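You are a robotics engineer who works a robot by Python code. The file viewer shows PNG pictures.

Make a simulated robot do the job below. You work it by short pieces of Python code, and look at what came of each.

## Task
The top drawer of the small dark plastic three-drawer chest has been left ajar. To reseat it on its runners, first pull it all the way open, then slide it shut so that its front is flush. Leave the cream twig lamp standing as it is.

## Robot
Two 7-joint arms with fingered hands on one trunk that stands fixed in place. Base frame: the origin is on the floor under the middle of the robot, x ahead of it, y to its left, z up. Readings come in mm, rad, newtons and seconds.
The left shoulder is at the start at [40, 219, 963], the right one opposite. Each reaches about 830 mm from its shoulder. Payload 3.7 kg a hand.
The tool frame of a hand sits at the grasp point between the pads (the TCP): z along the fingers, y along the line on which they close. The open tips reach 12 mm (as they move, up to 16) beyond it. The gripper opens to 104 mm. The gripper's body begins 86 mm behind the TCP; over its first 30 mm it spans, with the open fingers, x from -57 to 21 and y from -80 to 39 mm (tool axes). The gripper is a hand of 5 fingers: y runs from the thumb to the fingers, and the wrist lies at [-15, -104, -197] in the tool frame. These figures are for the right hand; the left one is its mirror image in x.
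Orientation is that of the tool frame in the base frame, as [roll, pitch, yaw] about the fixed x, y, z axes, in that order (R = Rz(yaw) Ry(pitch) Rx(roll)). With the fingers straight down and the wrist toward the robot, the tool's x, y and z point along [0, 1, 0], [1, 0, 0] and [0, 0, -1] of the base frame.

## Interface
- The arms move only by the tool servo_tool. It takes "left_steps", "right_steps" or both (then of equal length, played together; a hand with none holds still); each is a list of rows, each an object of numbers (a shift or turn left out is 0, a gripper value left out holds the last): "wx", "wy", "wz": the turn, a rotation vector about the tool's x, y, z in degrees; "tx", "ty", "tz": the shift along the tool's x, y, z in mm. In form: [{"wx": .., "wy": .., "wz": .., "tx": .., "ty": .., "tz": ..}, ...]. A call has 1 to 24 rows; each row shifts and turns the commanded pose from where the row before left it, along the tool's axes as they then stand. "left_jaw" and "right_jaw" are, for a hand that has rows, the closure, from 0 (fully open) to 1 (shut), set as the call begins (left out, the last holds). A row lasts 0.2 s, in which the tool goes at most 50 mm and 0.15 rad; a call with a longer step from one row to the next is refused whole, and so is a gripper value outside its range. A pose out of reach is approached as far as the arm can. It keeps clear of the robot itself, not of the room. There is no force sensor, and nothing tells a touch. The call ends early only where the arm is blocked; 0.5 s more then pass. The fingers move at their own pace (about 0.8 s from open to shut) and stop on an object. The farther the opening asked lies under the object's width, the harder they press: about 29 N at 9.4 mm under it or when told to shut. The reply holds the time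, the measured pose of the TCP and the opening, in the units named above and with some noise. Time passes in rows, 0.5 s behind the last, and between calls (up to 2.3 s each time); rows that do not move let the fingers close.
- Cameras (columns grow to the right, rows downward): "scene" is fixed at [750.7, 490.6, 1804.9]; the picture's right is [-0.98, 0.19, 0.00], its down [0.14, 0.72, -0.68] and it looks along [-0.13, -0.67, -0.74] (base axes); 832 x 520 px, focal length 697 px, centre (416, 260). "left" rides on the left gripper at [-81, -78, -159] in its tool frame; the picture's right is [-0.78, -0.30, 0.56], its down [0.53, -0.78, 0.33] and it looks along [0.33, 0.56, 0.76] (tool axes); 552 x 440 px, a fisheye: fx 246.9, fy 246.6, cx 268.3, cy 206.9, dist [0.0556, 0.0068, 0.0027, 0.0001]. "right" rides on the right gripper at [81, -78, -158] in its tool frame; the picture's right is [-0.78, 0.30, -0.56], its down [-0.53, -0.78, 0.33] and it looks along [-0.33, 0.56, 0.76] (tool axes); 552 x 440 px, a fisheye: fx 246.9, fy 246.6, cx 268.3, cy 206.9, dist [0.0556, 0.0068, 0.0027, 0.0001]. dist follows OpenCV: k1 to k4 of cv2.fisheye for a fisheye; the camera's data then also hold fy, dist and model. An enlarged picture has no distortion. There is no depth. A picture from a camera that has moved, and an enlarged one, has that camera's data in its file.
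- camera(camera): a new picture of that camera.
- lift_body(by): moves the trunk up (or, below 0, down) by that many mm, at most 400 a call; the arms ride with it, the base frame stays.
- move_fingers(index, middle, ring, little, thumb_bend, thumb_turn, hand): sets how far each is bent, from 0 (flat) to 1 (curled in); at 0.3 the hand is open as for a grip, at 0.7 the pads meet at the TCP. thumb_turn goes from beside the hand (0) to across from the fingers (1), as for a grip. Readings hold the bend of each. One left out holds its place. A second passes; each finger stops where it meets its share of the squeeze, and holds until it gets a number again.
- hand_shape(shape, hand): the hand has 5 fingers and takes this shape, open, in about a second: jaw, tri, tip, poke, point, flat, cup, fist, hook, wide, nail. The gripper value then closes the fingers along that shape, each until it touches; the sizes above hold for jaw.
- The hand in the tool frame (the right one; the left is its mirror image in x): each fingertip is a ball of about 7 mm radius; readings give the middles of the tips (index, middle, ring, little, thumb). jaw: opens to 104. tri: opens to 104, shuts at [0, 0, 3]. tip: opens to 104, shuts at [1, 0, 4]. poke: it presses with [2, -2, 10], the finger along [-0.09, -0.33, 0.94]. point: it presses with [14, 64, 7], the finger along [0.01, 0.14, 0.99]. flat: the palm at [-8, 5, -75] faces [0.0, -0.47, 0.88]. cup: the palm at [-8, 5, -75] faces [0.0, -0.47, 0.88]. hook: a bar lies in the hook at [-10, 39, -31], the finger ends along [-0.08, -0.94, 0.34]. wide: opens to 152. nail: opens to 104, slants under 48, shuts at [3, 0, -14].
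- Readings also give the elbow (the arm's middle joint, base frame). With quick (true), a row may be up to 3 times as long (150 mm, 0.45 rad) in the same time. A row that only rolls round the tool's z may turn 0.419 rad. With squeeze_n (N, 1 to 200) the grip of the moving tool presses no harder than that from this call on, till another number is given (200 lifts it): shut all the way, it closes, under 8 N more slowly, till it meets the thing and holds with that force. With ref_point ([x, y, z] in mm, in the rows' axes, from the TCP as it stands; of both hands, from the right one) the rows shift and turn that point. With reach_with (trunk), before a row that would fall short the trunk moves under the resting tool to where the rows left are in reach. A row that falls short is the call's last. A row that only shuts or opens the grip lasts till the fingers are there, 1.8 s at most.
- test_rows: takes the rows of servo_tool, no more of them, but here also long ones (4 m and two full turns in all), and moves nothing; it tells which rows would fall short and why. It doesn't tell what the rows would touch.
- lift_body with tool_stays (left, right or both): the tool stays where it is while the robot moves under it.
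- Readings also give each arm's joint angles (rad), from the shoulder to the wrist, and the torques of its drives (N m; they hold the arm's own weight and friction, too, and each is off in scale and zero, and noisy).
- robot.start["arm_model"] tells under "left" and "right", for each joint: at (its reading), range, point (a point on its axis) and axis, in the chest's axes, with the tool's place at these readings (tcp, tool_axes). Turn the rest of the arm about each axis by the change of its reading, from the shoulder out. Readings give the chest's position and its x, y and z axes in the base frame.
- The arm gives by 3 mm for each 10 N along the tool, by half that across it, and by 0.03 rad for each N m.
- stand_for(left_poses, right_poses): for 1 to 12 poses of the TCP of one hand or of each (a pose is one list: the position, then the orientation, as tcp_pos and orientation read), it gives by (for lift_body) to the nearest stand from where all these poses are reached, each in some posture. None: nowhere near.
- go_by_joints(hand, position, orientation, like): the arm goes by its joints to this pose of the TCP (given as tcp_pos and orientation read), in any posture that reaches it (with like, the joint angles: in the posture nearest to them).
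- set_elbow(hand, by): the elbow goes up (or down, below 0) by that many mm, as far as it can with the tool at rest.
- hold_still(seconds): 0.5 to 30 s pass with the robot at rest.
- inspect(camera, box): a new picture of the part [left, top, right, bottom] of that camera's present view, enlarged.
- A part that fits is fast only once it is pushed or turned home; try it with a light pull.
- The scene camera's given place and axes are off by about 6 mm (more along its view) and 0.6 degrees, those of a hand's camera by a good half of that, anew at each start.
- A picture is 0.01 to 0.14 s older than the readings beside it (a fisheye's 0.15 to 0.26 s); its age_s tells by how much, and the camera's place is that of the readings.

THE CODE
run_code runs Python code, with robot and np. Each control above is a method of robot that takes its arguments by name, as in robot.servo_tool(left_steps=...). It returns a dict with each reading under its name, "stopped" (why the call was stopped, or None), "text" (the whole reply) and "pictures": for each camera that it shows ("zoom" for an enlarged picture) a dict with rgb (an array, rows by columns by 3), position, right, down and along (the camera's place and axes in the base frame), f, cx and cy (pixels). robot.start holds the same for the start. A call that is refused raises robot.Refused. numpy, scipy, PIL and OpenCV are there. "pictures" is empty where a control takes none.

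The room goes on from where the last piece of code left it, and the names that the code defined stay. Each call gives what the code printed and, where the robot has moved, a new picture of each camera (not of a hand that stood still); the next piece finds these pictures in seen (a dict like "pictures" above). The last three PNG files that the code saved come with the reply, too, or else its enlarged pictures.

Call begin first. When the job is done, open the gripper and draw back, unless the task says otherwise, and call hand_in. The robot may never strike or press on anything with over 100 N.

Request:
begin()

```text
The code runs in /workdir/runs/start0.
time_s: 0.0
left_tcp_pos: [515.7, 171.9, 805.3]
left_orientation: [-3.14, -0.001, 1.57]
left_width: 103.6
left_shape: jaw
left_bend: [0.3, 0.3, 0.3, 0.3, 0.3, 0.97]
left_fingertips: [[-5.6, 58.2, 3.3], [10.9, 58.7, 4.0], [27.9, 60.3, -0.2], [43.4, 57.9, -18.4], [0.4, -59.6, 1.9]]
left_joint angles: [0.958, 0.536, -0.602, 1.963, 0.644, -1.869, 0.742]
left_joint torques: [13.51, 1.92, 4.44, 3.0, -0.44, 0.53, -0.01]
left_elbow: [278.6, 374.4, 815.0]
right_tcp_pos: [473.4, -314.4, 814.5]
right_orientation: [-3.14, 0.0, 1.57]
right_width: 103.7
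right_shape: jaw
right_bend: [0.3, 0.3, 0.3, 0.3, 0.3, 0.97]
right_fingertips: [[5.8, 57.3, 2.8], [-10.9, 59.7, 4.1], [-28.2, 58.8, -0.2], [-43.5, 56.8, -19.2], [0.4, -58.8, 2.0]]
right_joint angles: [0.866, 1.093, -0.52, 2.058, 1.035, -1.569, 0.665]
right_joint torques: [14.09, 6.28, 6.77, 1.45, -0.58, 0.54, 0.04]
right_elbow: [169.6, -497.1, 873.5]
trunk travel left (down, up): [-200.0, 271.0]
chest position: [1.3, -1.1, 962.6]
chest axes: [[1.0, -0.0002, -0.0012], [0.0002, 1.0, 0.0008], [0.0012, -0.0008, 1.0]]
at 0 s; pictures: scene, right, left
```

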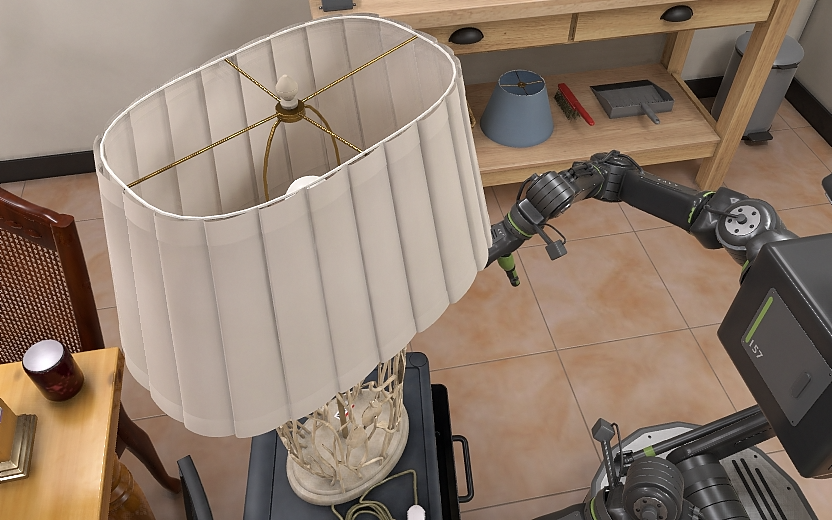

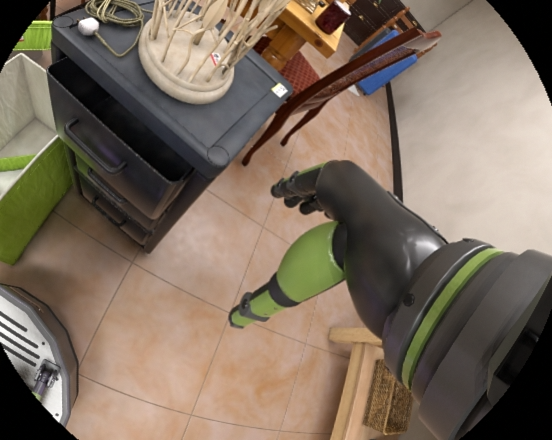

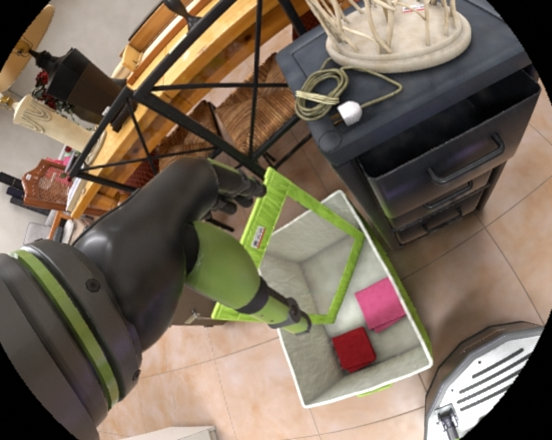

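```python
import numpy as np, cv2
from PIL import Image
np.set_printoptions(precision=3, suppress=True)
s=robot.start
print(s.keys())
for k,p in s['pictures'].items():
    print(k,{a:b for a,b in p.items() if a!='rgb'})
print(s['arm_model'])
r=robot.inspect(camera='right',box=[30,20,250,260]); z1=r['pictures']['zoom']
print({a:b for a,b in z1.items() if a!='rgb'}, z1['rgb'].shape)
r=robot.inspect(camera='left',box=[320,40,552,260]); z2=r['pictures']['zoom']
print({a:b for a,b in z2.items() if a!='rgb'}, z2['rgb'].shape)
r=robot.inspect(camera='scene',box=[340,340,600,520]); z3=r['pictures']['zoom']
print({a:b for a,b in z3.items() if a!='rgb'}, z3['rgb'].shape)
```

```text
dict_keys(['stopped', 'text', 'time_s', 'left_tcp_pos', 'left_orientation', 'left_width', 'left_shape', 'left_bend', 'left_fingertips', 'left_joint angles', 'left_joint torques', 'left_elbow', 'right_tcp_pos', 'right_orientation', 'right_width', 'right_shape', 'right_bend', 'right_fingertips', 'right_joint angles', 'right_joint torques', 'right_elbow', 'trunk travel left (down, up)', 'chest position', 'chest axes', 'pictures', 'arm_model'])
scene {'position': array([ 750.7,  490.6, 1804.9]), 'right': array([-0.982,  0.187,  0.   ]), 'down': array([ 0.138,  0.722, -0.678]), 'along': array([-0.127, -0.666, -0.735]), 'f': 697.2, 'cx': 416.0, 'cy': 260.0, 'age_s': 0.038}
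right {'position': array([ 395.3, -233.8,  971.1]), 'right': array([ 0.297, -0.777,  0.555]), 'down': array([-0.778, -0.534, -0.331]), 'along': array([ 0.553, -0.334, -0.763]), 'f': 246.9, 'cx': 268.3, 'cy': 206.9, 'fy': 246.6, 'dist': array([0.056, 0.007, 0.003, 0.   ]), 'model': 'fisheye', 'age_s': 0.234}
left {'position': array([436.4,  91.1, 964.5]), 'right': array([-0.297, -0.776, -0.557]), 'down': array([-0.778,  0.535, -0.33 ]), 'along': array([ 0.554,  0.335, -0.762]), 'f': 246.9, 'cx': 268.3, 'cy': 206.9, 'fy': 246.6, 'dist': array([0.056, 0.007, 0.003, 0.   ]), 'model': 'fisheye', 'age_s': 0.177}
{'left': {'at': [0.95766, 0.53512, -0.60214, 1.96297, 0.64403, -1.86837, 0.74124], 'range': [[-1.15192, 2.96706], [-0.40143, 2.56563], [-2.56563, 2.56563], [0.03491, 2.51327], [-2.86234, 2.86234], [-2.00713, 2.00713], [-3.00197, 3.00197]], 'point': [[38.9, 151.4, 0.5], [38.9, 219.9, 0.5], [105.9, 268.4, -46.6], [276.4, 371.8, -146.2], [331.1, 317.1, -89.7], [408.1, 188.7, 41.6], [441.2, 188.7, -2.3]], 'axis': [[0.0, -1.0, 0.0008], [0.5745, 0.0006, 0.8185], [-0.7041, -0.5095, 0.4946], [0.0186, -0.7095, -0.7045], [-0.3869, 0.6446, -0.6594], [-0.5387, -0.7384, -0.4057], [-0.6021, 0.0004, 0.7985]], 'slides': [False, False, False, False, False, False, False], 'tcp': [512.6, 173.6, -155.6], 'tool_axes': [[-0.0007, 1.0, -0.0011], [1.0, 0.0007, 0.0003], [0.0003, -0.0011, -1.0]]}, 'right': {'at': [0.86621, 1.0917, -0.52046, 2.05774, 1.0355, -1.56835, 0.66567], 'range': [[-1.15192, 2.96706], [-0.40143, 2.56563], [-2.56563, 2.56563], [0.03491, 2.51327], [-2.86234, 2.86234], [-2.00713, 2.00713], [-3.00197, 3.00197]], 'point': [[38.9, -149.9, 0.8], [38.9, -218.4, 0.8], [72.3, -302.9, -27.5], [168.3, -495.4, -86.0], [241.8, -451.0, -43.6], [367.1, -327.9, 50.3], [400.2, -327.9, 6.4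]], 'axis': [[0.0, -1.0, 0.0008], [-0.6469, -0.0006, -0.7626], [0.3515, -0.8877, -0.2975], [-0.2655, -0.3992, 0.8776], [0.6289, 0.6182, 0.4715], [0.4931, -0.786, 0.3728], [0.6027, -0.0004, -0.798]], 'slides': [False, False, False, False, False, False, False], 'tcp': [471.7, -313.0, -146.8], 'tool_axes': [[-0.0004, 1.0, -0.0008], [1.0, 0.0004, 0.0011], [0.0011, -0.0008, -1.0]]}}
{'position': array([ 395.3, -233.8,  971.1]), 'right': array([ 0.297, -0.777,  0.555]), 'down': array([-0.778, -0.534, -0.331]), 'along': array([ 0.553, -0.334, -0.763]), 'f': 226.2, 'cx': 484.8, 'cy': 484.8, 'age_s': 0.234} (552, 552, 3)
{'position': array([436.4,  91.1, 964.5]), 'right': array([-0.297, -0.776, -0.557]), 'down': array([-0.778,  0.535, -0.33 ]), 'along': array([ 0.554,  0.335, -0.762]), 'f': 221.6, 'cx': 76.7, 'cy': 474.9, 'age_s': 0.177} (552, 552, 3)
{'position': array([ 750.7,  490.6, 1804.9]), 'right': array([-0.982,  0.187,  0.   ]), 'down': array([ 0.138,  0.722, -0.678]), 'along': array([-0.127, -0.666, -0.735]), 'f': 2014.0, 'cx': 260.0, 'cy': -231.1, 'age_s': 0.038} (520, 832, 3)
at 0 s; pictures: 002_zoom.png, 003_zoom.png, 004_zoom.png
```

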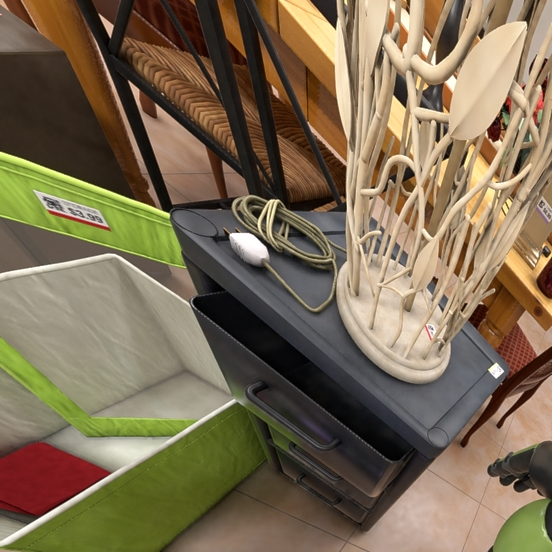

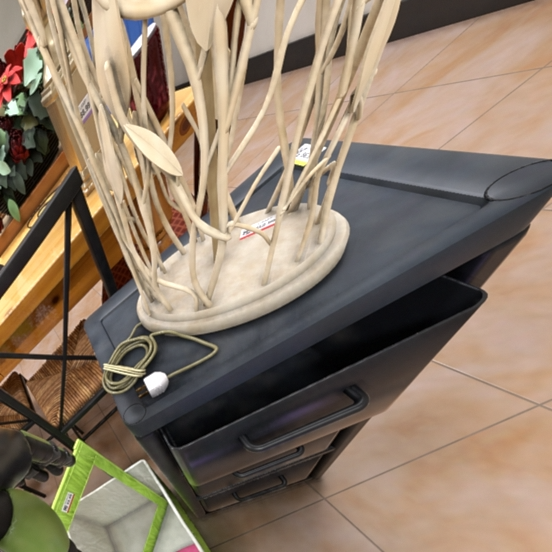

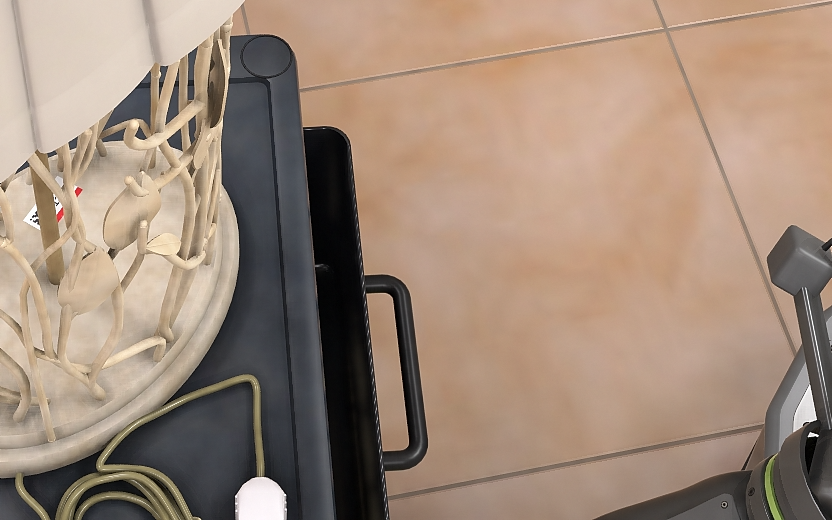

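```python
from scipy.spatial.transform import Rotation as Rot
def ray(p,u,v):
    if p.get('model')=='fisheye':
        K=np.array([[p['f'],0,p['cx']],[0,p['fy'],p['cy']],[0,0,1.]])
        a=np.array([(u-p['cx'])/p['f'],(v-p['cy'])/p['fy']]); td=np.linalg.norm(a); t=td; k=p['dist']
        for i in range(30):
            t=td/(1+k[0]*t**2+k[1]*t**4+k[2]*t**6+k[3]*t**8)
        x,y=a/max(td,1e-9)*np.sin(t); z=np.cos(t)
    else:
        x=(u-p['cx'])/p['f']; y=(v-p['cy'])/p['f']; z=1
    d=x*np.array(p['right'])+y*np.array(p['down'])+z*np.array(p['along'])
    return np.array(p['position'],float), d/np.linalg.norm(d)
def proj(p,X):
    d=np.array(X,float)-p['position']
    x,y,z=d@p['right'],d@p['down'],d@p['along']
    if p.get('model')=='fisheye':
        r=np.hypot(x,y); t=np.arctan2(r,z); k=p['dist']
        td=t*(1+k[0]*t**2+k[1]*t**4+k[2]*t**6+k[3]*t**8)
        return np.array([p['cx']+p['f']*td*x/r,p['cy']+p['fy']*td*y/r])
    return np.array([p['cx']+p['f']*x/z,p['cy']+p['f']*y/z])
def tri(*obs):
    A=np.zeros((3,3)); b=np.zeros(3); R=[]
    for p,u,v in obs:
        o,d=ray(p,u,v); M=np.eye(3)-np.outer(d,d); A+=M; b+=M@o; R.append((o,M))
    X=np.linalg.solve(A,b)
    return X, np.array([np.linalg.norm(M@(X-o)) for o,M in R])
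def onz(p,u,v,z):
    o,d=ray(p,u,v); return o+d*(z-o[2])/d[2]
def up(p,box,name,k=4):
    im=Image.fromarray(p['rgb']).crop(box); im=im.resize((im.width*k,im.height*k),Image.LANCZOS); im.save(name)
print('handle +y',tri((z1,250,397),(z2,250,447),(z3,415,459)))
print('handle -y',tri((z1,326,446),(z2,362,404),(z3,403,286)))
print('top circle -y',tri((z1,437,436),(z2,523,180),(z3,266,56)))
print('top circle +y',tri((z1,195,222),(z2,133,412)))
print('plug',tri((z1,249,249),(z2,156,383),(z3,260,503)))
print('drawer rim -y',tri((z1,395,461),(z2,485,294),(z3,345,132)))
print('drawer rim +y',tri((z1,192,301),(z2,175,448)))
up(z1,(170,270,450,550),'a.png',3); up(z2,(130,250,520,550),'b.png',3)
```

```text
handle +y (array([563.953, -17.574, 595.099]), array([4.911, 6.135, 8.256]))
handle -y (array([ 545.693, -128.163,  607.659]), array([9.381, 2.033, 8.47 ]))
top circle -y (array([ 607.637, -249.604,  710.799]), array([1.741, 2.573, 2.186]))
top circle +y (array([664.779,  86.599, 698.903]), array([0.648, 0.648]))
plug (array([669.397,  40.009, 710.942]), array([4.029, 2.911, 4.855]))
drawer rim -y (array([ 563.335, -219.281,  657.449]), array([5.061, 2.858, 6.139]))
drawer rim +y (array([610.693,  66.14 , 641.289]), array([1.832, 1.832]))
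at 0 s; pictures: a.png, b.png
```

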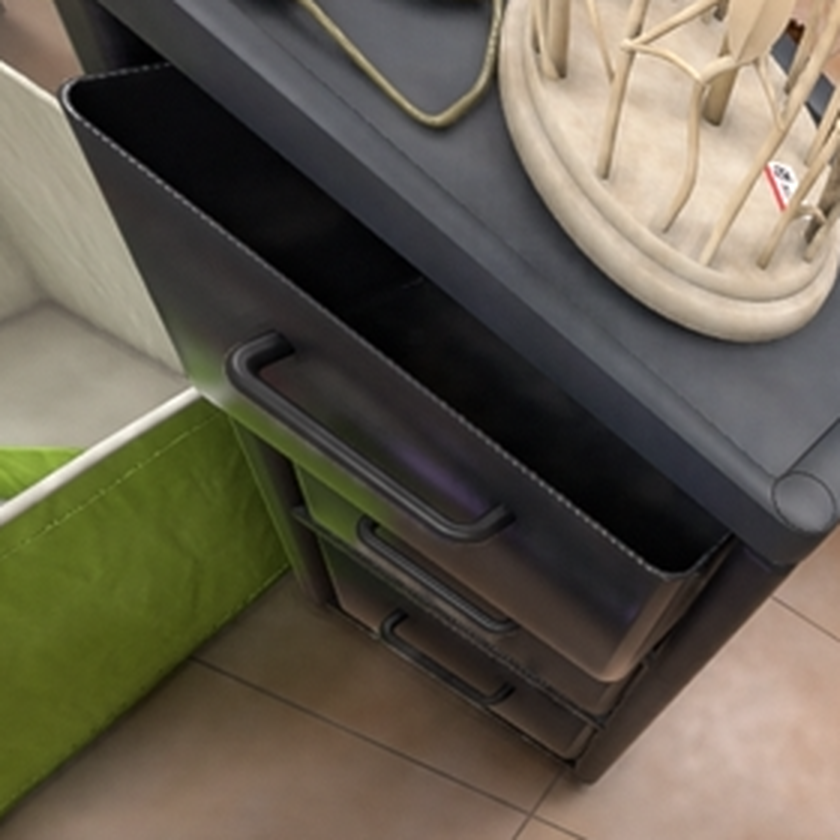

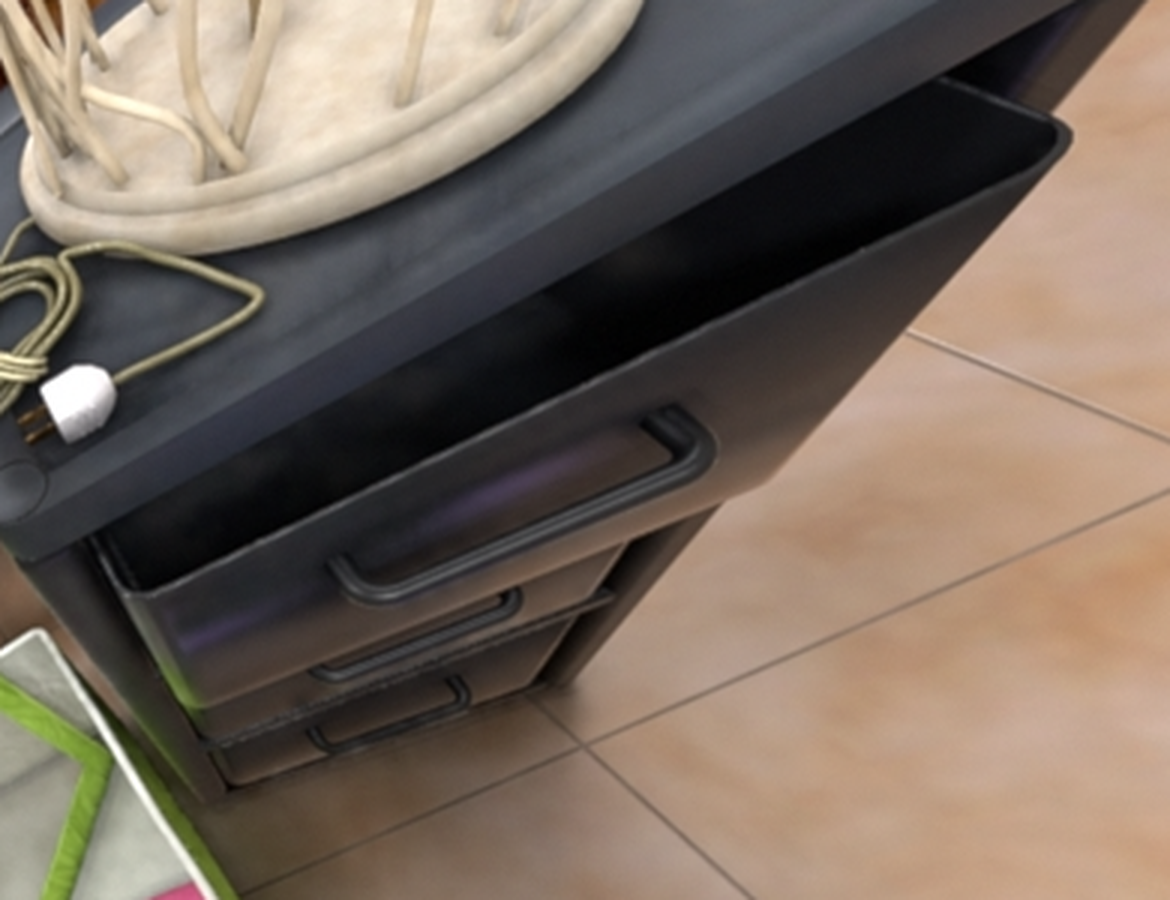

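```python
S0=robot.start['pictures']
print('sticker',tri((z1,497,371),(z2,305,153)))
print('back +y corner',onz(z2,88,320,702), onz(S0['left'],280,55,702))
print('back -y corner',onz(z1,510,372,705), onz(z2,305,139,705))
print('lamp label',tri((z1,430,331),(z2,257,229),(z3,55,205)))
print('foot -y',tri((z1,366,530),(z2,318,480)))
r=robot.inspect(camera='scene',box=[520,200,832,520]); 
up(S0['left'],(230,0,552,440),'a.png',3); up(S0['right'],(0,0,330,440),'b.png',3)
Image.fromarray(r['pictures']['zoom']['rgb']).save('c.png')
```

```text
sticker (array([ 852.454, -284.563,  703.57 ]), array([1.919, 1.919]))
back +y corner [943.818  54.319 702.   ] [936.101  56.294 702.   ]
back -y corner [ 878.628 -310.068  705.   ] [ 879.458 -304.832  705.   ]
lamp label (array([ 756.136, -153.698,  731.122]), array([2.364, 2.504, 2.254]))
foot -y (array([ 595.076, -260.279,   -0.874]), array([9.74, 9.74]))
at 0 s; pictures: a.png, b.png, c.png
```

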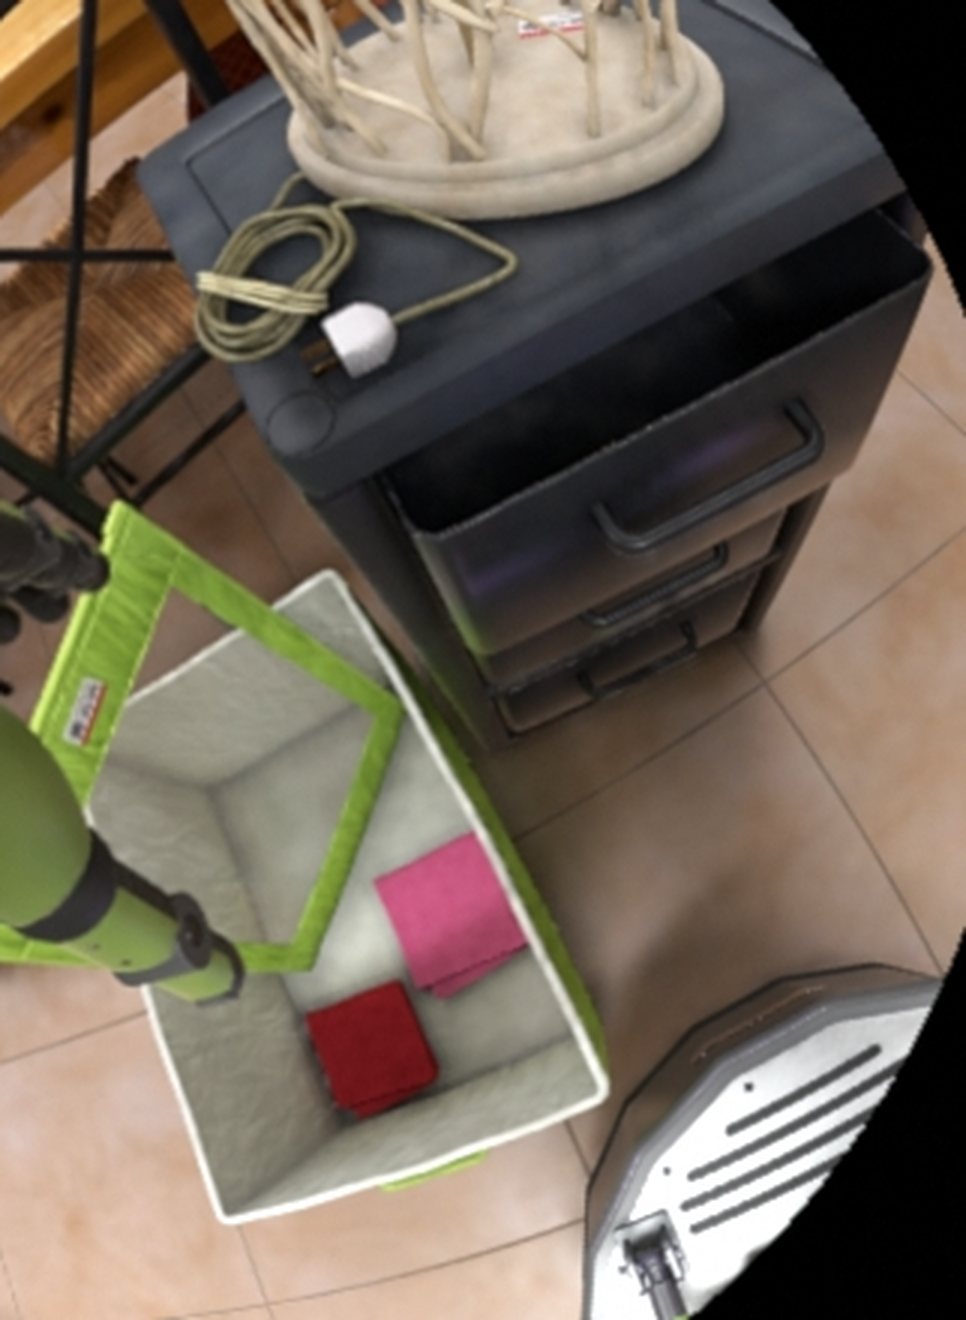

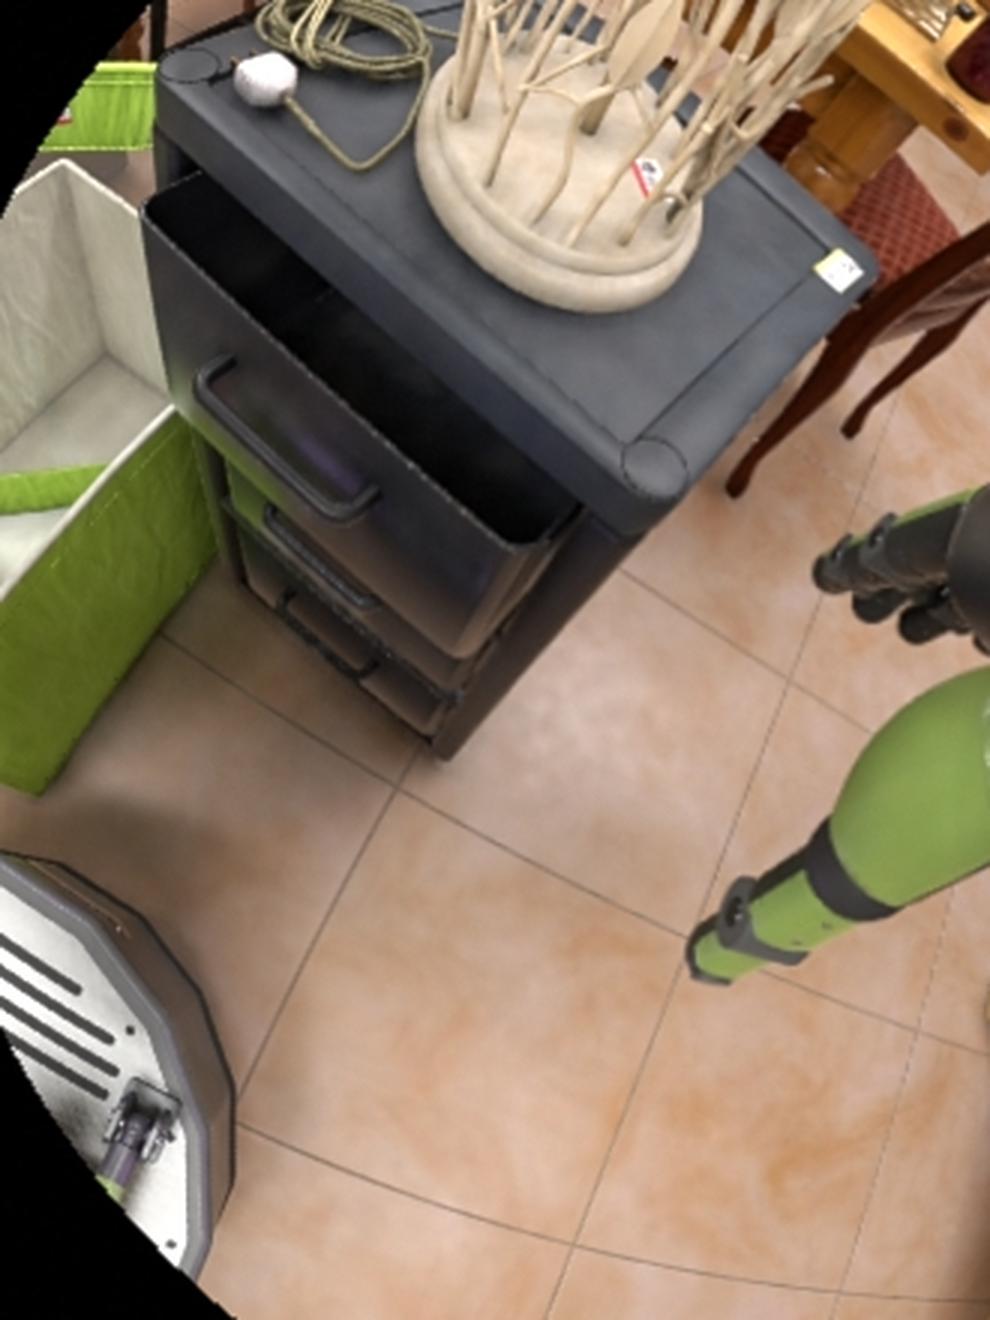

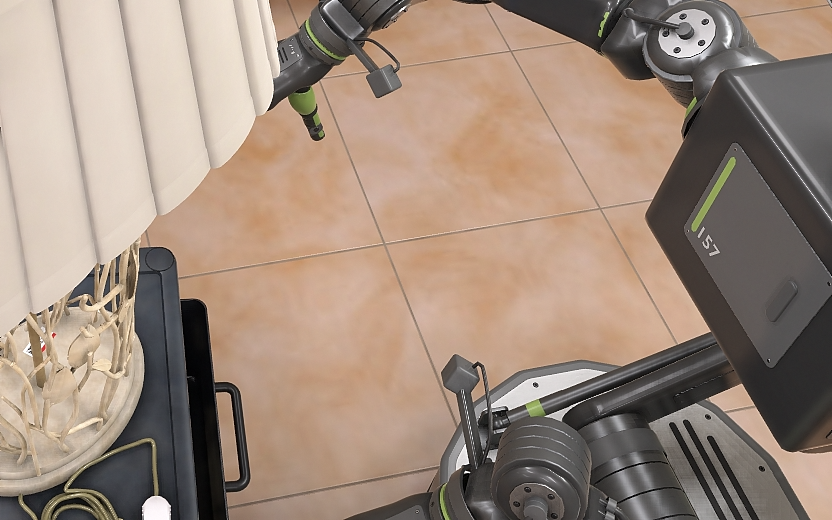

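```python
print('hamper lid label',tri((z1,70,210),(S0['left'],259,237)))
print('hamper corner',tri((z1,110,255),(S0['left'],340,191)))
print('finial', [ (onz(S0['scene'],288,90,z)) for z in (1300,1350,1400)])
for uv in [(490,250),(470,290),(410,345),(330,400),(230,437)]:
    print('shade',uv,[ (onz(S0['scene'],*uv,z)) for z in (1050,1100,1150)])
last=robot.start
def pose(h,r=None):
    r=r or last
    return np.array(r[h+'_tcp_pos'],float), Rot.from_euler('xyz',r[h+'_orientation']).as_matrix()
yaw=np.radians(-9.6)
IN=np.array([np.cos(yaw),np.sin(yaw),0]); LF=np.array([-np.sin(yaw),np.cos(yaw),0]); UP=np.array([0,0,1.])
def ori(th,extra=0):
    t=np.radians(th); z=IN*np.sin(t)-UP*np.cos(t); y=IN*np.cos(t)+UP*np.sin(t); x=np.cross(y,z)
    return Rot.from_euler('z',extra,degrees=True).as_matrix()@np.c_[x,y,z]
def row(p0,R0,p1,R1):
    t=R0.T@(p1-p0); w=np.degrees(Rot.from_matrix(R0.T@R1).as_rotvec())
    return dict(tx=float(t[0]),ty=float(t[1]),tz=float(t[2]),wx=float(w[0]),wy=float(w[1]),wz=float(w[2]))
def rows_via(p0,R0,pts):
    out=[]
    for p1,R1 in pts:
        out.append(row(p0,R0,p1,R1)); p0,R0=p1,R1
    return out
H=np.array([555,-73,600.])
p0,R0=pose('right')
for th in (30,45,60):
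    R=ori(th)
    pts=[(np.array([430,-200,760.]),R),(H-R[:,2]*80,R),(H,R)]+[(H-IN*d,R) for d in (100,150,180,210,240,270)]
    r=robot.test_rows(right_steps=rows_via(p0,R0,pts)); print(th,r['text'])
```

```text
hamper lid label (array([706.7  , 337.162, 517.576]), array([1.5, 1.5]))
hamper corner (array([600.337, 114.211, 661.118]), array([7.894, 7.894]))
finial [array([ 768.16, -285.24, 1300.  ]), array([ 766.431, -208.409, 1350.   ]), array([ 764.702, -131.578, 1400.   ])]
shade (490, 250) [array([ 508.071, -191.887, 1050.   ]), array([ 524.141, -146.683, 1100.   ]), array([ 540.211, -101.479, 1150.   ])]
shade (470, 290) [array([ 556.042, -121.57 , 1050.   ]), array([ 568.935,  -81.024, 1100.   ]), array([ 581.828,  -40.477, 1150.   ])]
shade (410, 345) [array([ 656.815,  -43.859, 1050.   ]), array([ 663.033,   -8.46 , 1100.   ]), array([ 669.251,   26.94 , 1150.   ])]
shade (330, 400) [array([ 769.634,   19.662, 1050.   ]), array([ 768.38 ,   50.854, 1100.   ]), array([ 767.126,   82.046, 1150.   ])]
shade (230, 437) [array([ 892.183,   47.857, 1050.   ]), array([ 882.812,   77.182, 1100.   ]), array([ 873.441,  106.506, 1150.   ])]
30 right hand would fall short: row 1 (row 1: joint 4 at its end (1 is at the shoulder); short by 23.0 mm and 0.087 rad; another posture of the arm reaches the last pose; with reach_with the robot looks for a place from which the rows are in reach)
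right fingertips at the last pose, as now bent (base frame): [[340.0, -30.0, 627.0], [339.0, -47.0, 626.0], [334.0, -63.0, 630.0], [320.0, -76.0, 645.0], [239.0, -19.0, 569.0]]
45 right hand would fall short: row 1 (row 1: joint 4 at its end (1 is at the shoulder); short by 51.0 mm and 0.297 rad; another posture of the arm reaches the last pose; with reach_with the robot looks for a place from which the rows are in reach)
right fingertips at the last pose, as now bent (base frame): [[332.0, -29.0, 639.0], [330.0, -46.0, 639.0], [324.0, -62.0, 642.0], [307.0, -74.0, 654.0], [248.0, -21.0, 557.0]]
60 right hand would fall short: row 1 (row 1: joint 4 at its end (1 is at the shoulder); short by 64.0 mm and 0.506 rad; another posture of the arm reaches the last pose; with reach_with the robot looks for a place from which the rows are in reach)
right fingertips at the last pose, as now bent (base frame): [[320.0, -27.0, 649.0], [319.0, -44.0, 649.0], [312.0, -60.0, 651.0], [293.0, -72.0, 659.0], [261.0, -23.0, 548.0]]
at 0 s; pictures: scene
```

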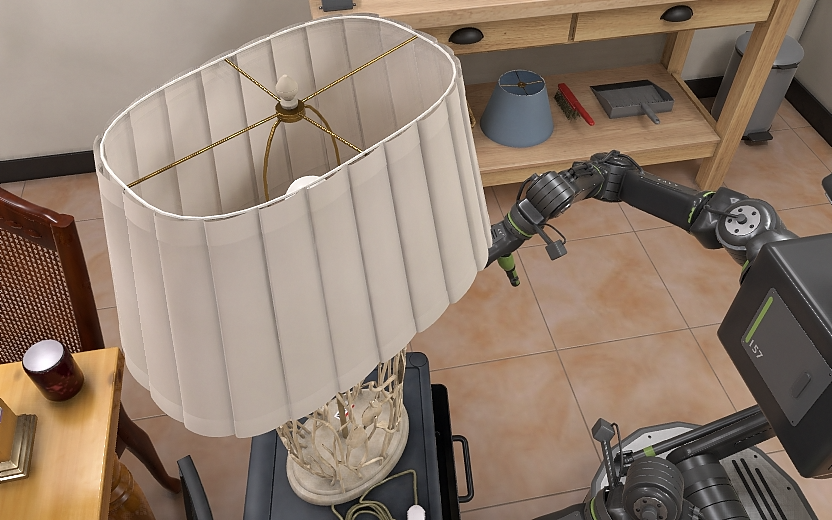

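```python
for th in (35,45,55):
    R=ori(th)
    pts=[(np.array([473,-314,660.]),ori(10)),(np.array([480,-200,650.]),R),(H-R[:,2]*80,R),(H,R)]+[(H-IN*d,R) for d in (100,150,180,210,240,270)]
    r=robot.test_rows(right_steps=rows_via(p0,R0,pts)); print(th,r['text'])
print(r.keys())
```

```text
35 every row is in reach
right fingertips at the last pose, as now bent (base frame): [[337.0, -30.0, 631.0], [336.0, -47.0, 631.0], [331.0, -63.0, 634.0], [316.0, -76.0, 648.0], [241.0, -20.0, 565.0]]
45 every row is in reach
right fingertips at the last pose, as now bent (base frame): [[332.0, -29.0, 639.0], [330.0, -46.0, 639.0], [324.0, -62.0, 642.0], [307.0, -74.0, 654.0], [248.0, -21.0, 557.0]]
55 every row is in reach
right fingertips at the last pose, as now bent (base frame): [[324.0, -27.0, 646.0], [323.0, -44.0, 646.0], [316.0, -61.0, 649.0], [298.0, -73.0, 658.0], [256.0, -22.0, 551.0]]
dict_keys(['stopped', 'text', 'every row is in reach', 'right fingertips at the last pose, as now bent (base frame)', 'pictures'])
at 0 s; pictures: scene
```

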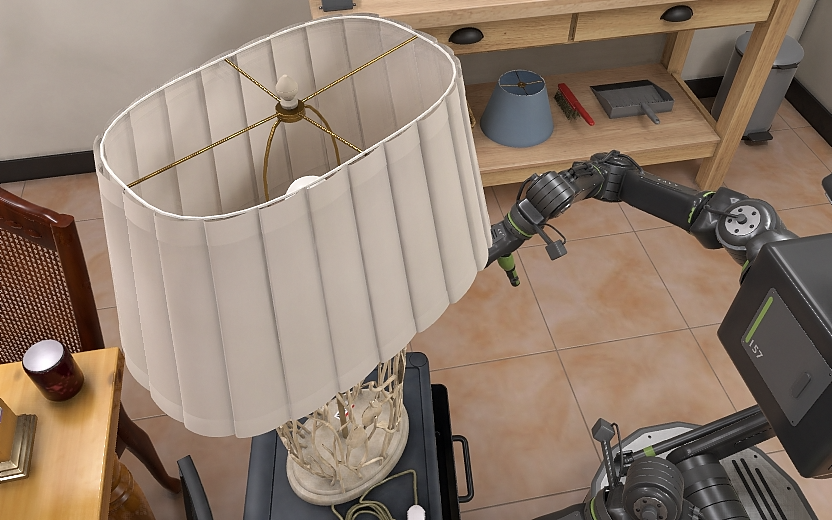

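```python
cmd={'right':pose('right',robot.start),'left':pose('left',robot.start)}
def interp(p0,R0,p1,R1,step=25,astep=0.08):
    w=Rot.from_matrix(R0.T@R1).as_rotvec()
    n=int(max(1,np.ceil(np.linalg.norm(p1-p0)/step),np.ceil(np.linalg.norm(w)/astep)))
    return [(p0+(p1-p0)*i/n, R0@Rot.from_rotvec(w*i/n).as_matrix()) for i in range(1,n+1)]
def show(h,r):
    p,R=pose(h,r); pc,Rc=cmd[h]
    print(h,'t',r['time_s'],'p',p,'err(in,lf,up)',np.array([(p-pc)@a for a in (IN,LF,UP)]),'aerr',np.degrees(Rot.from_matrix(Rc.T@R).as_rotvec()),'w',r[h+'_width'],'stop',r['stopped'])
def move(h,pts,step=25,astep=0.08,jaw=None,quiet=False,**kw):
    global last
    p0,R0=cmd[h]; seq=[]; a,b=p0,R0
    for p1,R1 in pts:
        p1=np.array(p1,float); seq+=interp(a,b,p1,R1,step,astep); a,b=p1,R1
    for i in range(0,len(seq),24):
        ch=seq[i:i+24]; rows=rows_via(*cmd[h],ch)
        args={h+'_steps':rows}; 
        if jaw is not None: args[h+'_jaw']=jaw
        r=robot.servo_tool(**args,**kw); last=r; cmd[h]=ch[-1]
        if not quiet: show(h,r)
        if r['stopped'] or 'short' in r['text']:
            print(r['text']); cmd[h]=pose(h,r); break
    return r
r=move('right',[([465,-314,660],ori(10)),([460,-200,640],ori(45))])
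print(r['text'])
```

```text
right t 4.1 p [ 459.7 -199.6  641.4] err(in,lf,up) [-0.363  0.344  1.4  ] aerr [ 0.275 -0.051 -0.03 ] w 103.7 stop None
time_s: 4.1
left_tcp_pos: [514.2, 171.7, 805.0]
left_orientation: [-3.138, -0.001, 1.57]
left_width: 103.6
left_shape: jaw
left_bend: [0.3, 0.3, 0.3, 0.3, 0.3, 0.97]
left_fingertips: [[-5.6, 58.2, 3.3], [10.9, 58.7, 4.0], [27.9, 60.3, -0.2], [43.4, 57.9, -18.4], [0.4, -59.6, 1.9]]
left_joint angles: [0.958, 0.534, -0.602, 1.962, 0.646, -1.869, 0.74]
left_joint torques: [13.47, 2.21, 4.43, 2.96, -0.42, 0.51, 0.0]
left_elbow: [278.1, 369.3, 815.7]
right_tcp_pos: [459.7, -199.6, 641.4]
right_orientation: [2.361, 0.001, 1.403]
right_width: 103.7
right_shape: jaw
right_bend: [0.3, 0.3, 0.3, 0.3, 0.3, 0.97]
right_fingertips: [[5.8, 57.3, 2.8], [-10.9, 59.7, 4.1], [-28.2, 58.8, -0.2], [-43.5, 56.8, -19.2], [0.4, -58.8, 2.0]]
right_joint angles: [0.054, 0.696, -0.81, 2.136, -0.887, -1.133, 1.447]
right_joint torques: [7.19, 4.96, 4.03, 4.87, -1.34, 0.14, 0.02]
right_elbow: [66.3, -409.9, 711.9]
right joints allow a turn about the tool's z of: [1.745, -5.585]
trunk travel left (down, up): [-200.0, 271.0]
chest position: [0.9, 0.2, 962.7]
chest axes: [[1.0, 0.0, -0.0006], [0.0, 1.0, 0.0001], [0.0006, -0.0001, 1.0]]
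at 4 s; pictures: scene, right
```

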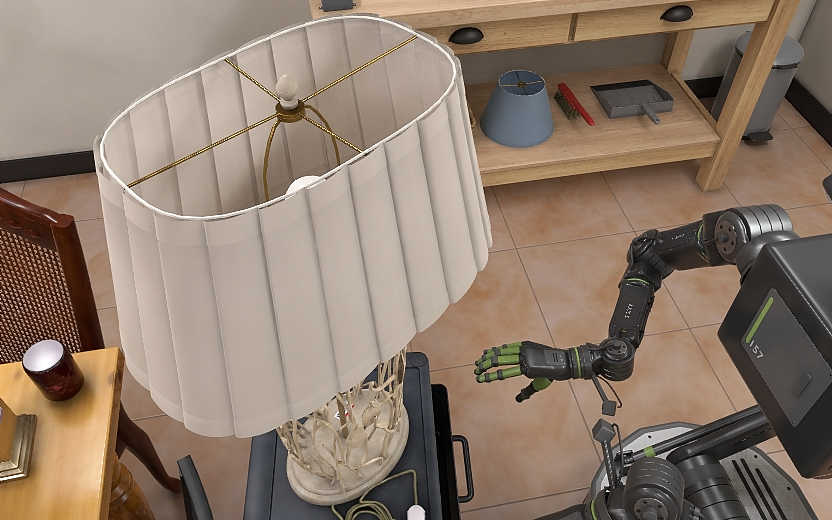

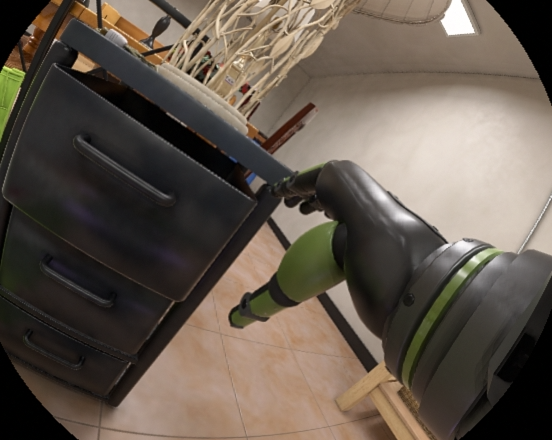

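```python
def zoom(cam,box,name=None):
    z=robot.inspect(camera=cam,box=[int(b) for b in box])['pictures']['zoom']
    if name: Image.fromarray(z['rgb']).save(name)
    return z
za=zoom('right',[55,105,195,230],'a.png')
zs=zoom('scene',[400,350,570,520],'b.png')
r=move('right',[([470,-70,650],ori(45))])
pr=robot.camera(camera='right')['pictures']['right']
c=proj(pr,H); print(c)
zb=zoom('right',[c[0]-75,c[1]-65,c[0]+75,c[1]+65],'c.png')
```

```text
right t 6.5 p [468.8 -70.9 649.6] err(in,lf,up) [-1.033 -1.088 -0.4  ] aerr [-0.183 -0.01  -0.071] w 103.7 stop None
[217.642 242.242]
at 6 s; pictures: scene, right, a.png, b.png, c.png
```

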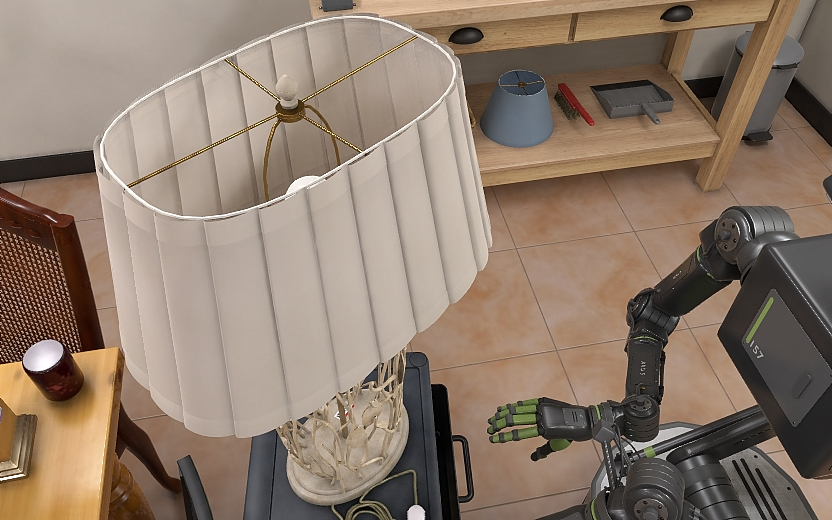

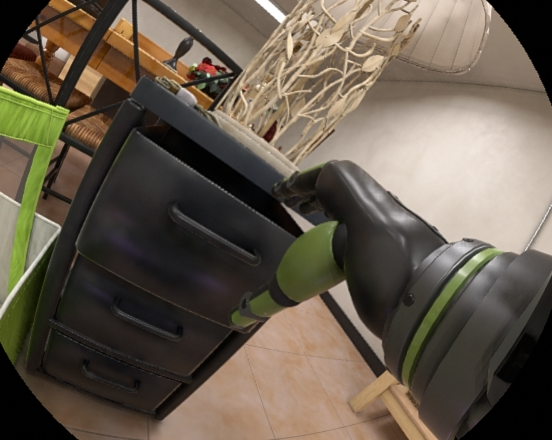

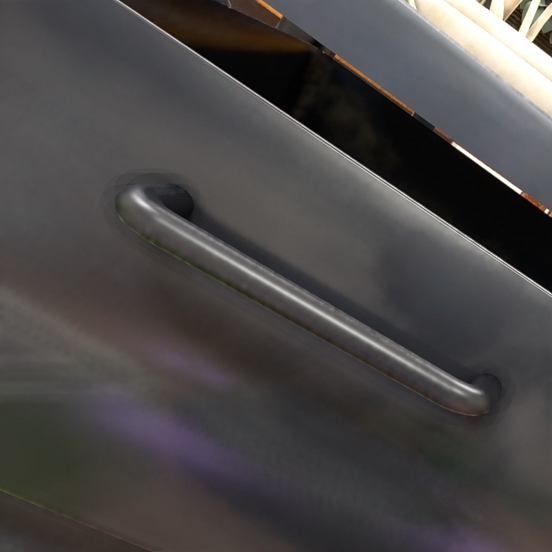

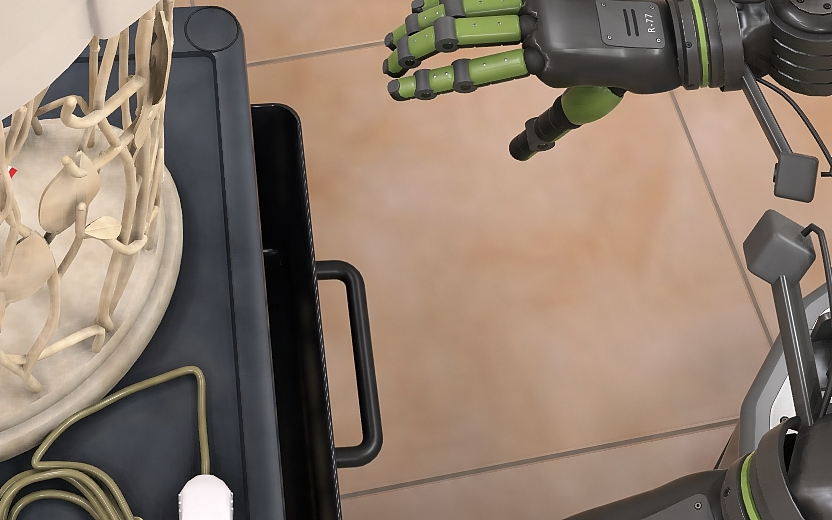

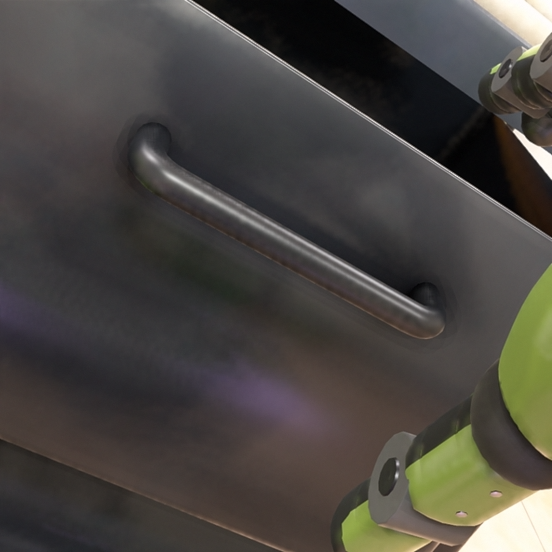

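```python
Rq=Rot.from_euler('xyz',[2.361,0.001,1.403]).as_matrix(); pq=np.array([459.7,-199.6,641.4])
tips=np.array(last['right_fingertips'])
print('scene idx',proj(zs,pq+Rq@tips[0]),'obs 399,89; thumb',proj(zs,pq+Rq@tips[4]),'obs 521,148')
p,R=pose('right')
print('right idx',proj(zb,p+R@tips[0]),'obs 495,93; thumb',proj(zb,p+R@tips[4]),'obs 360,530')
print('foot +y',tri((za,176,202),(zb,153,141)),tri((za,176,202),(zb,153,141),(zs,333,457)))
print('foot -y',tri((za,486,388),(zb,425,297)),tri((za,486,388),(zb,425,297),(zs,314,270)))
for z in (590,600,610):
    print(z,'bar',onz(zs,356,290,z),onz(zs,372,435,z),'feet',onz(zs,315,270,z),onz(zs,334,457,z))
# bar as the cut of planes
def plane(p,a,b):
    o,d1=ray(p,*a); _,d2=ray(p,*b); n=np.cross(d1,d2); n/=np.linalg.norm(n); return n,n@o
PL={'za':plane(za,(160,226),(450,392)),'zb':plane(zb,(180,188),(410,315)),'zs':plane(zs,(356,290),(372,435)),'z1':plane(z1,(257,403),(317,443)),'z2':plane(z2,(265,446),(352,410))}
for k,(n,d) in PL.items(): print(k,n,d)
def cut(keys,y):
    A=np.array([PL[k][0][[0,2]] for k in keys]); b=np.array([PL[k][1]-PL[k][0][1]*y for k in keys]); x=np.linalg.lstsq(A,b,rcond=None)[0]; return np.array([x[0],y,x[1]]),A@x-b
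for y in (-120,-75,-30):
    print(cut(['za','zb','z1'],y),cut(['za','zb','zs'],y),cut(list(PL),y))
```

```text
scene idx [389.1    94.276] obs 399,89; thumb [508.295 153.581] obs 521,148
right idx [501.803  97.435] obs 495,93; thumb [365.277 546.93 ] obs 360,530
foot +y (array([594.918, -18.553, 599.74 ]), array([1.139, 1.139])) (array([580.449, -17.186, 604.021]), array([5.251, 1.521, 4.013]))
foot -y (array([ 577.52 , -136.69 ,  599.674]), array([0.411, 0.411])) (array([ 564.42 , -131.812,  604.523]), array([2.721, 3.207, 1.283]))
590 bar [ 538.203 -121.245  590.   ] [550.926 -28.046 590.   ] feet [ 560.238 -139.4    590.   ] [576.121 -19.139 590.   ]
600 bar [ 539.952 -116.209  600.   ] [552.57  -23.777 600.   ] feet [ 561.806 -134.214  600.   ] [577.557 -14.943 600.   ]
610 bar [ 541.701 -111.173  610.   ] [554.215 -19.508 610.   ] feet [ 563.374 -129.029  610.   ] [578.994 -10.747 610.   ]
za [-0.359  0.049 -0.932] -764.6003180308318
zb [-0.378  0.045 -0.925] -769.6598242262352
zs [ 0.985 -0.135 -0.105] 484.9237020865711
z1 [-0.925  0.07  -0.374] -745.1883952771842
z2 [-0.926  0.127 -0.355] -734.8900929256199
(array([ 553.875, -120.   ,  600.355]), array([ 0.344, -0.351,  0.01 ])) (array([ 540.05 , -120.   ,  605.839]), array([ 0.192, -0.193, -0.004])) (array([ 544.932, -120.   ,  605.583]), array([-1.321, -1.803,  4.833,  6.325,  0.074]))
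(array([556.817, -75.   , 601.486]), array([ 0.46 , -0.469,  0.013])) (array([546.176, -75.   , 605.706]), array([ 0.344, -0.346, -0.008])) (array([550.293, -75.   , 605.48 ]), array([-0.922, -1.694,  4.074,  4.552,  0.838]))
(array([559.758, -30.   , 602.618]), array([ 0.576, -0.587,  0.017])) (array([552.301, -30.   , 605.573]), array([ 0.497, -0.499, -0.011])) (array([555.655, -30.   , 605.377]), array([-0.523, -1.586,  3.314,  2.779,  1.602]))
at 6 s; pictures: none, as the robot has not moved
```

```python
pl,Rl=cmd['left']
Rl2=Rot.from_euler('z',-60,degrees=True).as_matrix()@Rl
tgt=(np.array([530,250,760.]),Rl2)
r=robot.test_rows(left_steps=rows_via(pl,Rl,[tgt])); print(r['text'])
if 'every row' in r['text']:
    move('left',[tgt])
H=np.array([554,-74,602.])
R45=ori(45)
G=H+LF*8
r=move('right',[(G-R45[:,2]*70,R45)],jaw=0.66,squeeze_n=20)
print(r['right_fingertips'],r['right_bend'],r['right_joint angles'],r['right_elbow'])
pl_=robot.camera(camera='left')['pictures']['left']; c=proj(pl_,H); print(c)
zl=zoom('left',[c[0]-60,c[1]-50,c[0]+60,c[1]+70],'a.png')
```

```text
every row is in reach
left fingertips at the last pose, as now bent (base frame): [[552.0, 198.0, 758.0], [567.0, 205.0, 757.0], [582.0, 213.0, 761.0], [594.0, 223.0, 780.0], [498.0, 302.0, 759.0]]
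left t 10.4 p [527.  251.9 760.9] err(in,lf,up) [-3.275  1.373  0.9  ] aerr [-0.24   0.057 -0.069] w 103.6 stop None
right t 11.3 p [506.6 -57.2 651.5] err(in,lf,up) [-0.04   0.66   0.003] aerr [-0.126 -0.172 -0.071] w 54.7 stop None
[[5.7, 32.2, 3.9], [-11.4, 33.2, 4.4], [-26.7, 34.8, -0.1], [-43.3, 30.2, -12.1], [-0.2, -33.8, 2.4]] [0.5, 0.5, 0.49, 0.54, 0.47, 1.0] [0.272, 0.241, -0.955, 1.862, -0.963, -1.239, 1.264] [134.2, -276.2, 666.4]
[328.369  92.492]
at 12 s; pictures: scene, right, left, a.png
```

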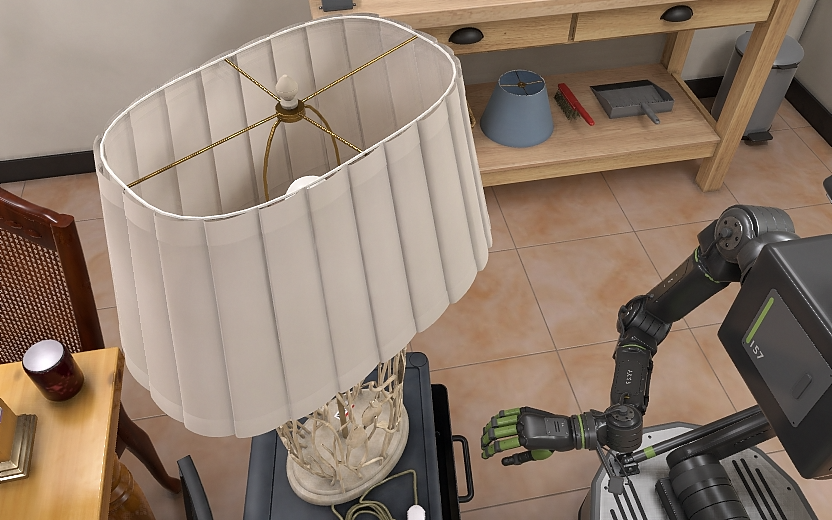

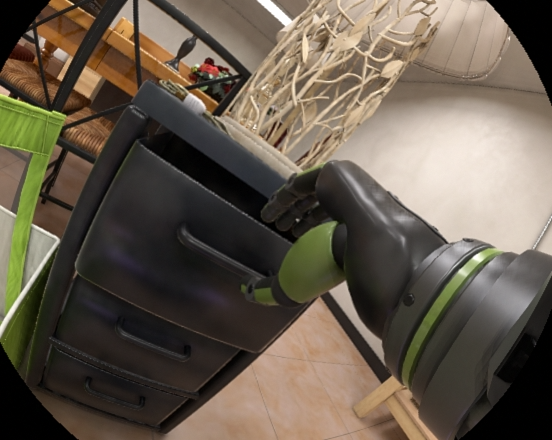

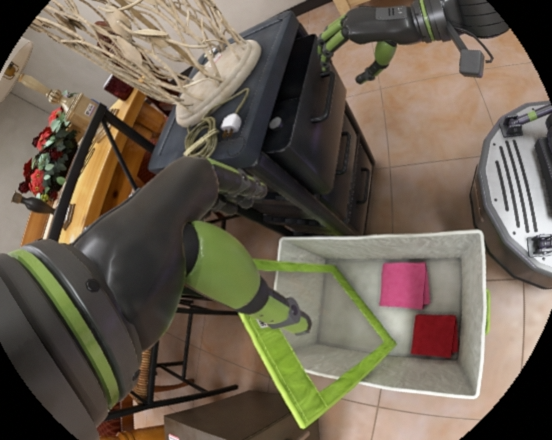

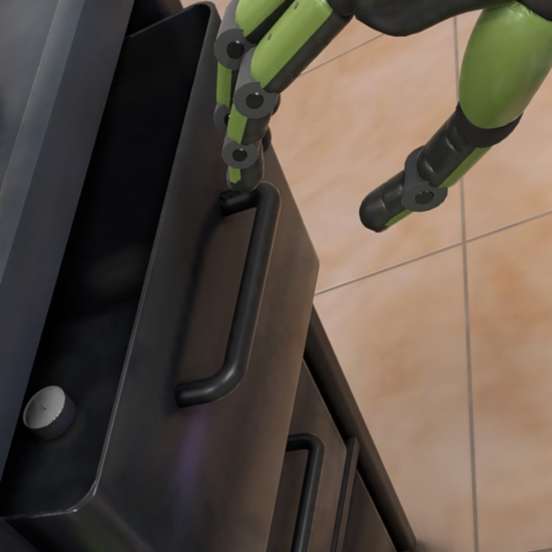

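```python
r=robot.servo_tool(right_steps=[{'tx':0}]*3,right_jaw=0.72); last=r; show('right',r)
print(r['right_fingertips'],r['right_bend'])
def tipsW(r,h='right'):
    p,R=pose(h,r); return np.array(r[h+'_fingertips'])@R.T+p
def rel(X): 
    d=np.atleast_2d(X)-H; return np.c_[d@IN,d@LF,d@UP]
T=tipsW(r); print(rel(T))
zl=zoom('left',[290,20,400,130],'a.png')
zs2=zoom('scene',[400,380,570,520],'b.png')
zr=zoom('right',[165,170,315,320],'c.png')
for z in (zl,zs2,zr): print([proj(z,t).round() for t in T[[0,1,4]]], 'bar',proj(z,H-LF*45).round(),proj(z,H+LF*45).round())
```

```text
right t 12.8 p [506.2 -57.3 651.6] err(in,lf,up) [-0.418  0.495  0.103] aerr [-0.24  -0.212 -0.112] w 27.8 stop None
[[5.8, 20.5, 3.8], [-10.6, 22.1, 3.8], [-26.7, 22.2, -0.3], [-43.7, 24.2, -11.8], [0.4, -21.5, 3.7]] [0.59, 0.58, 0.59, 0.59, 0.59, 1.0]
[[-32.775  14.321  61.457]
 [-31.669  -2.076  62.659]
 [-34.53  -18.16   65.681]
 [-41.309 -35.114  75.267]
 [-62.427   8.839  31.727]]
[array([181., 314.]), array([185., 283.]), array([270., 338.])] bar [185. 334.] [149. 476.]
[array([413., 287.]), array([408., 255.]), array([469., 304.])] bar [330. 237.] [342. 407.]
[array([376., 198.]), array([428., 226.]), array([338., 366.])] bar [386. 401.] [141. 265.]
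at 13 s; pictures: scene, right, a.png, b.png, c.png
```

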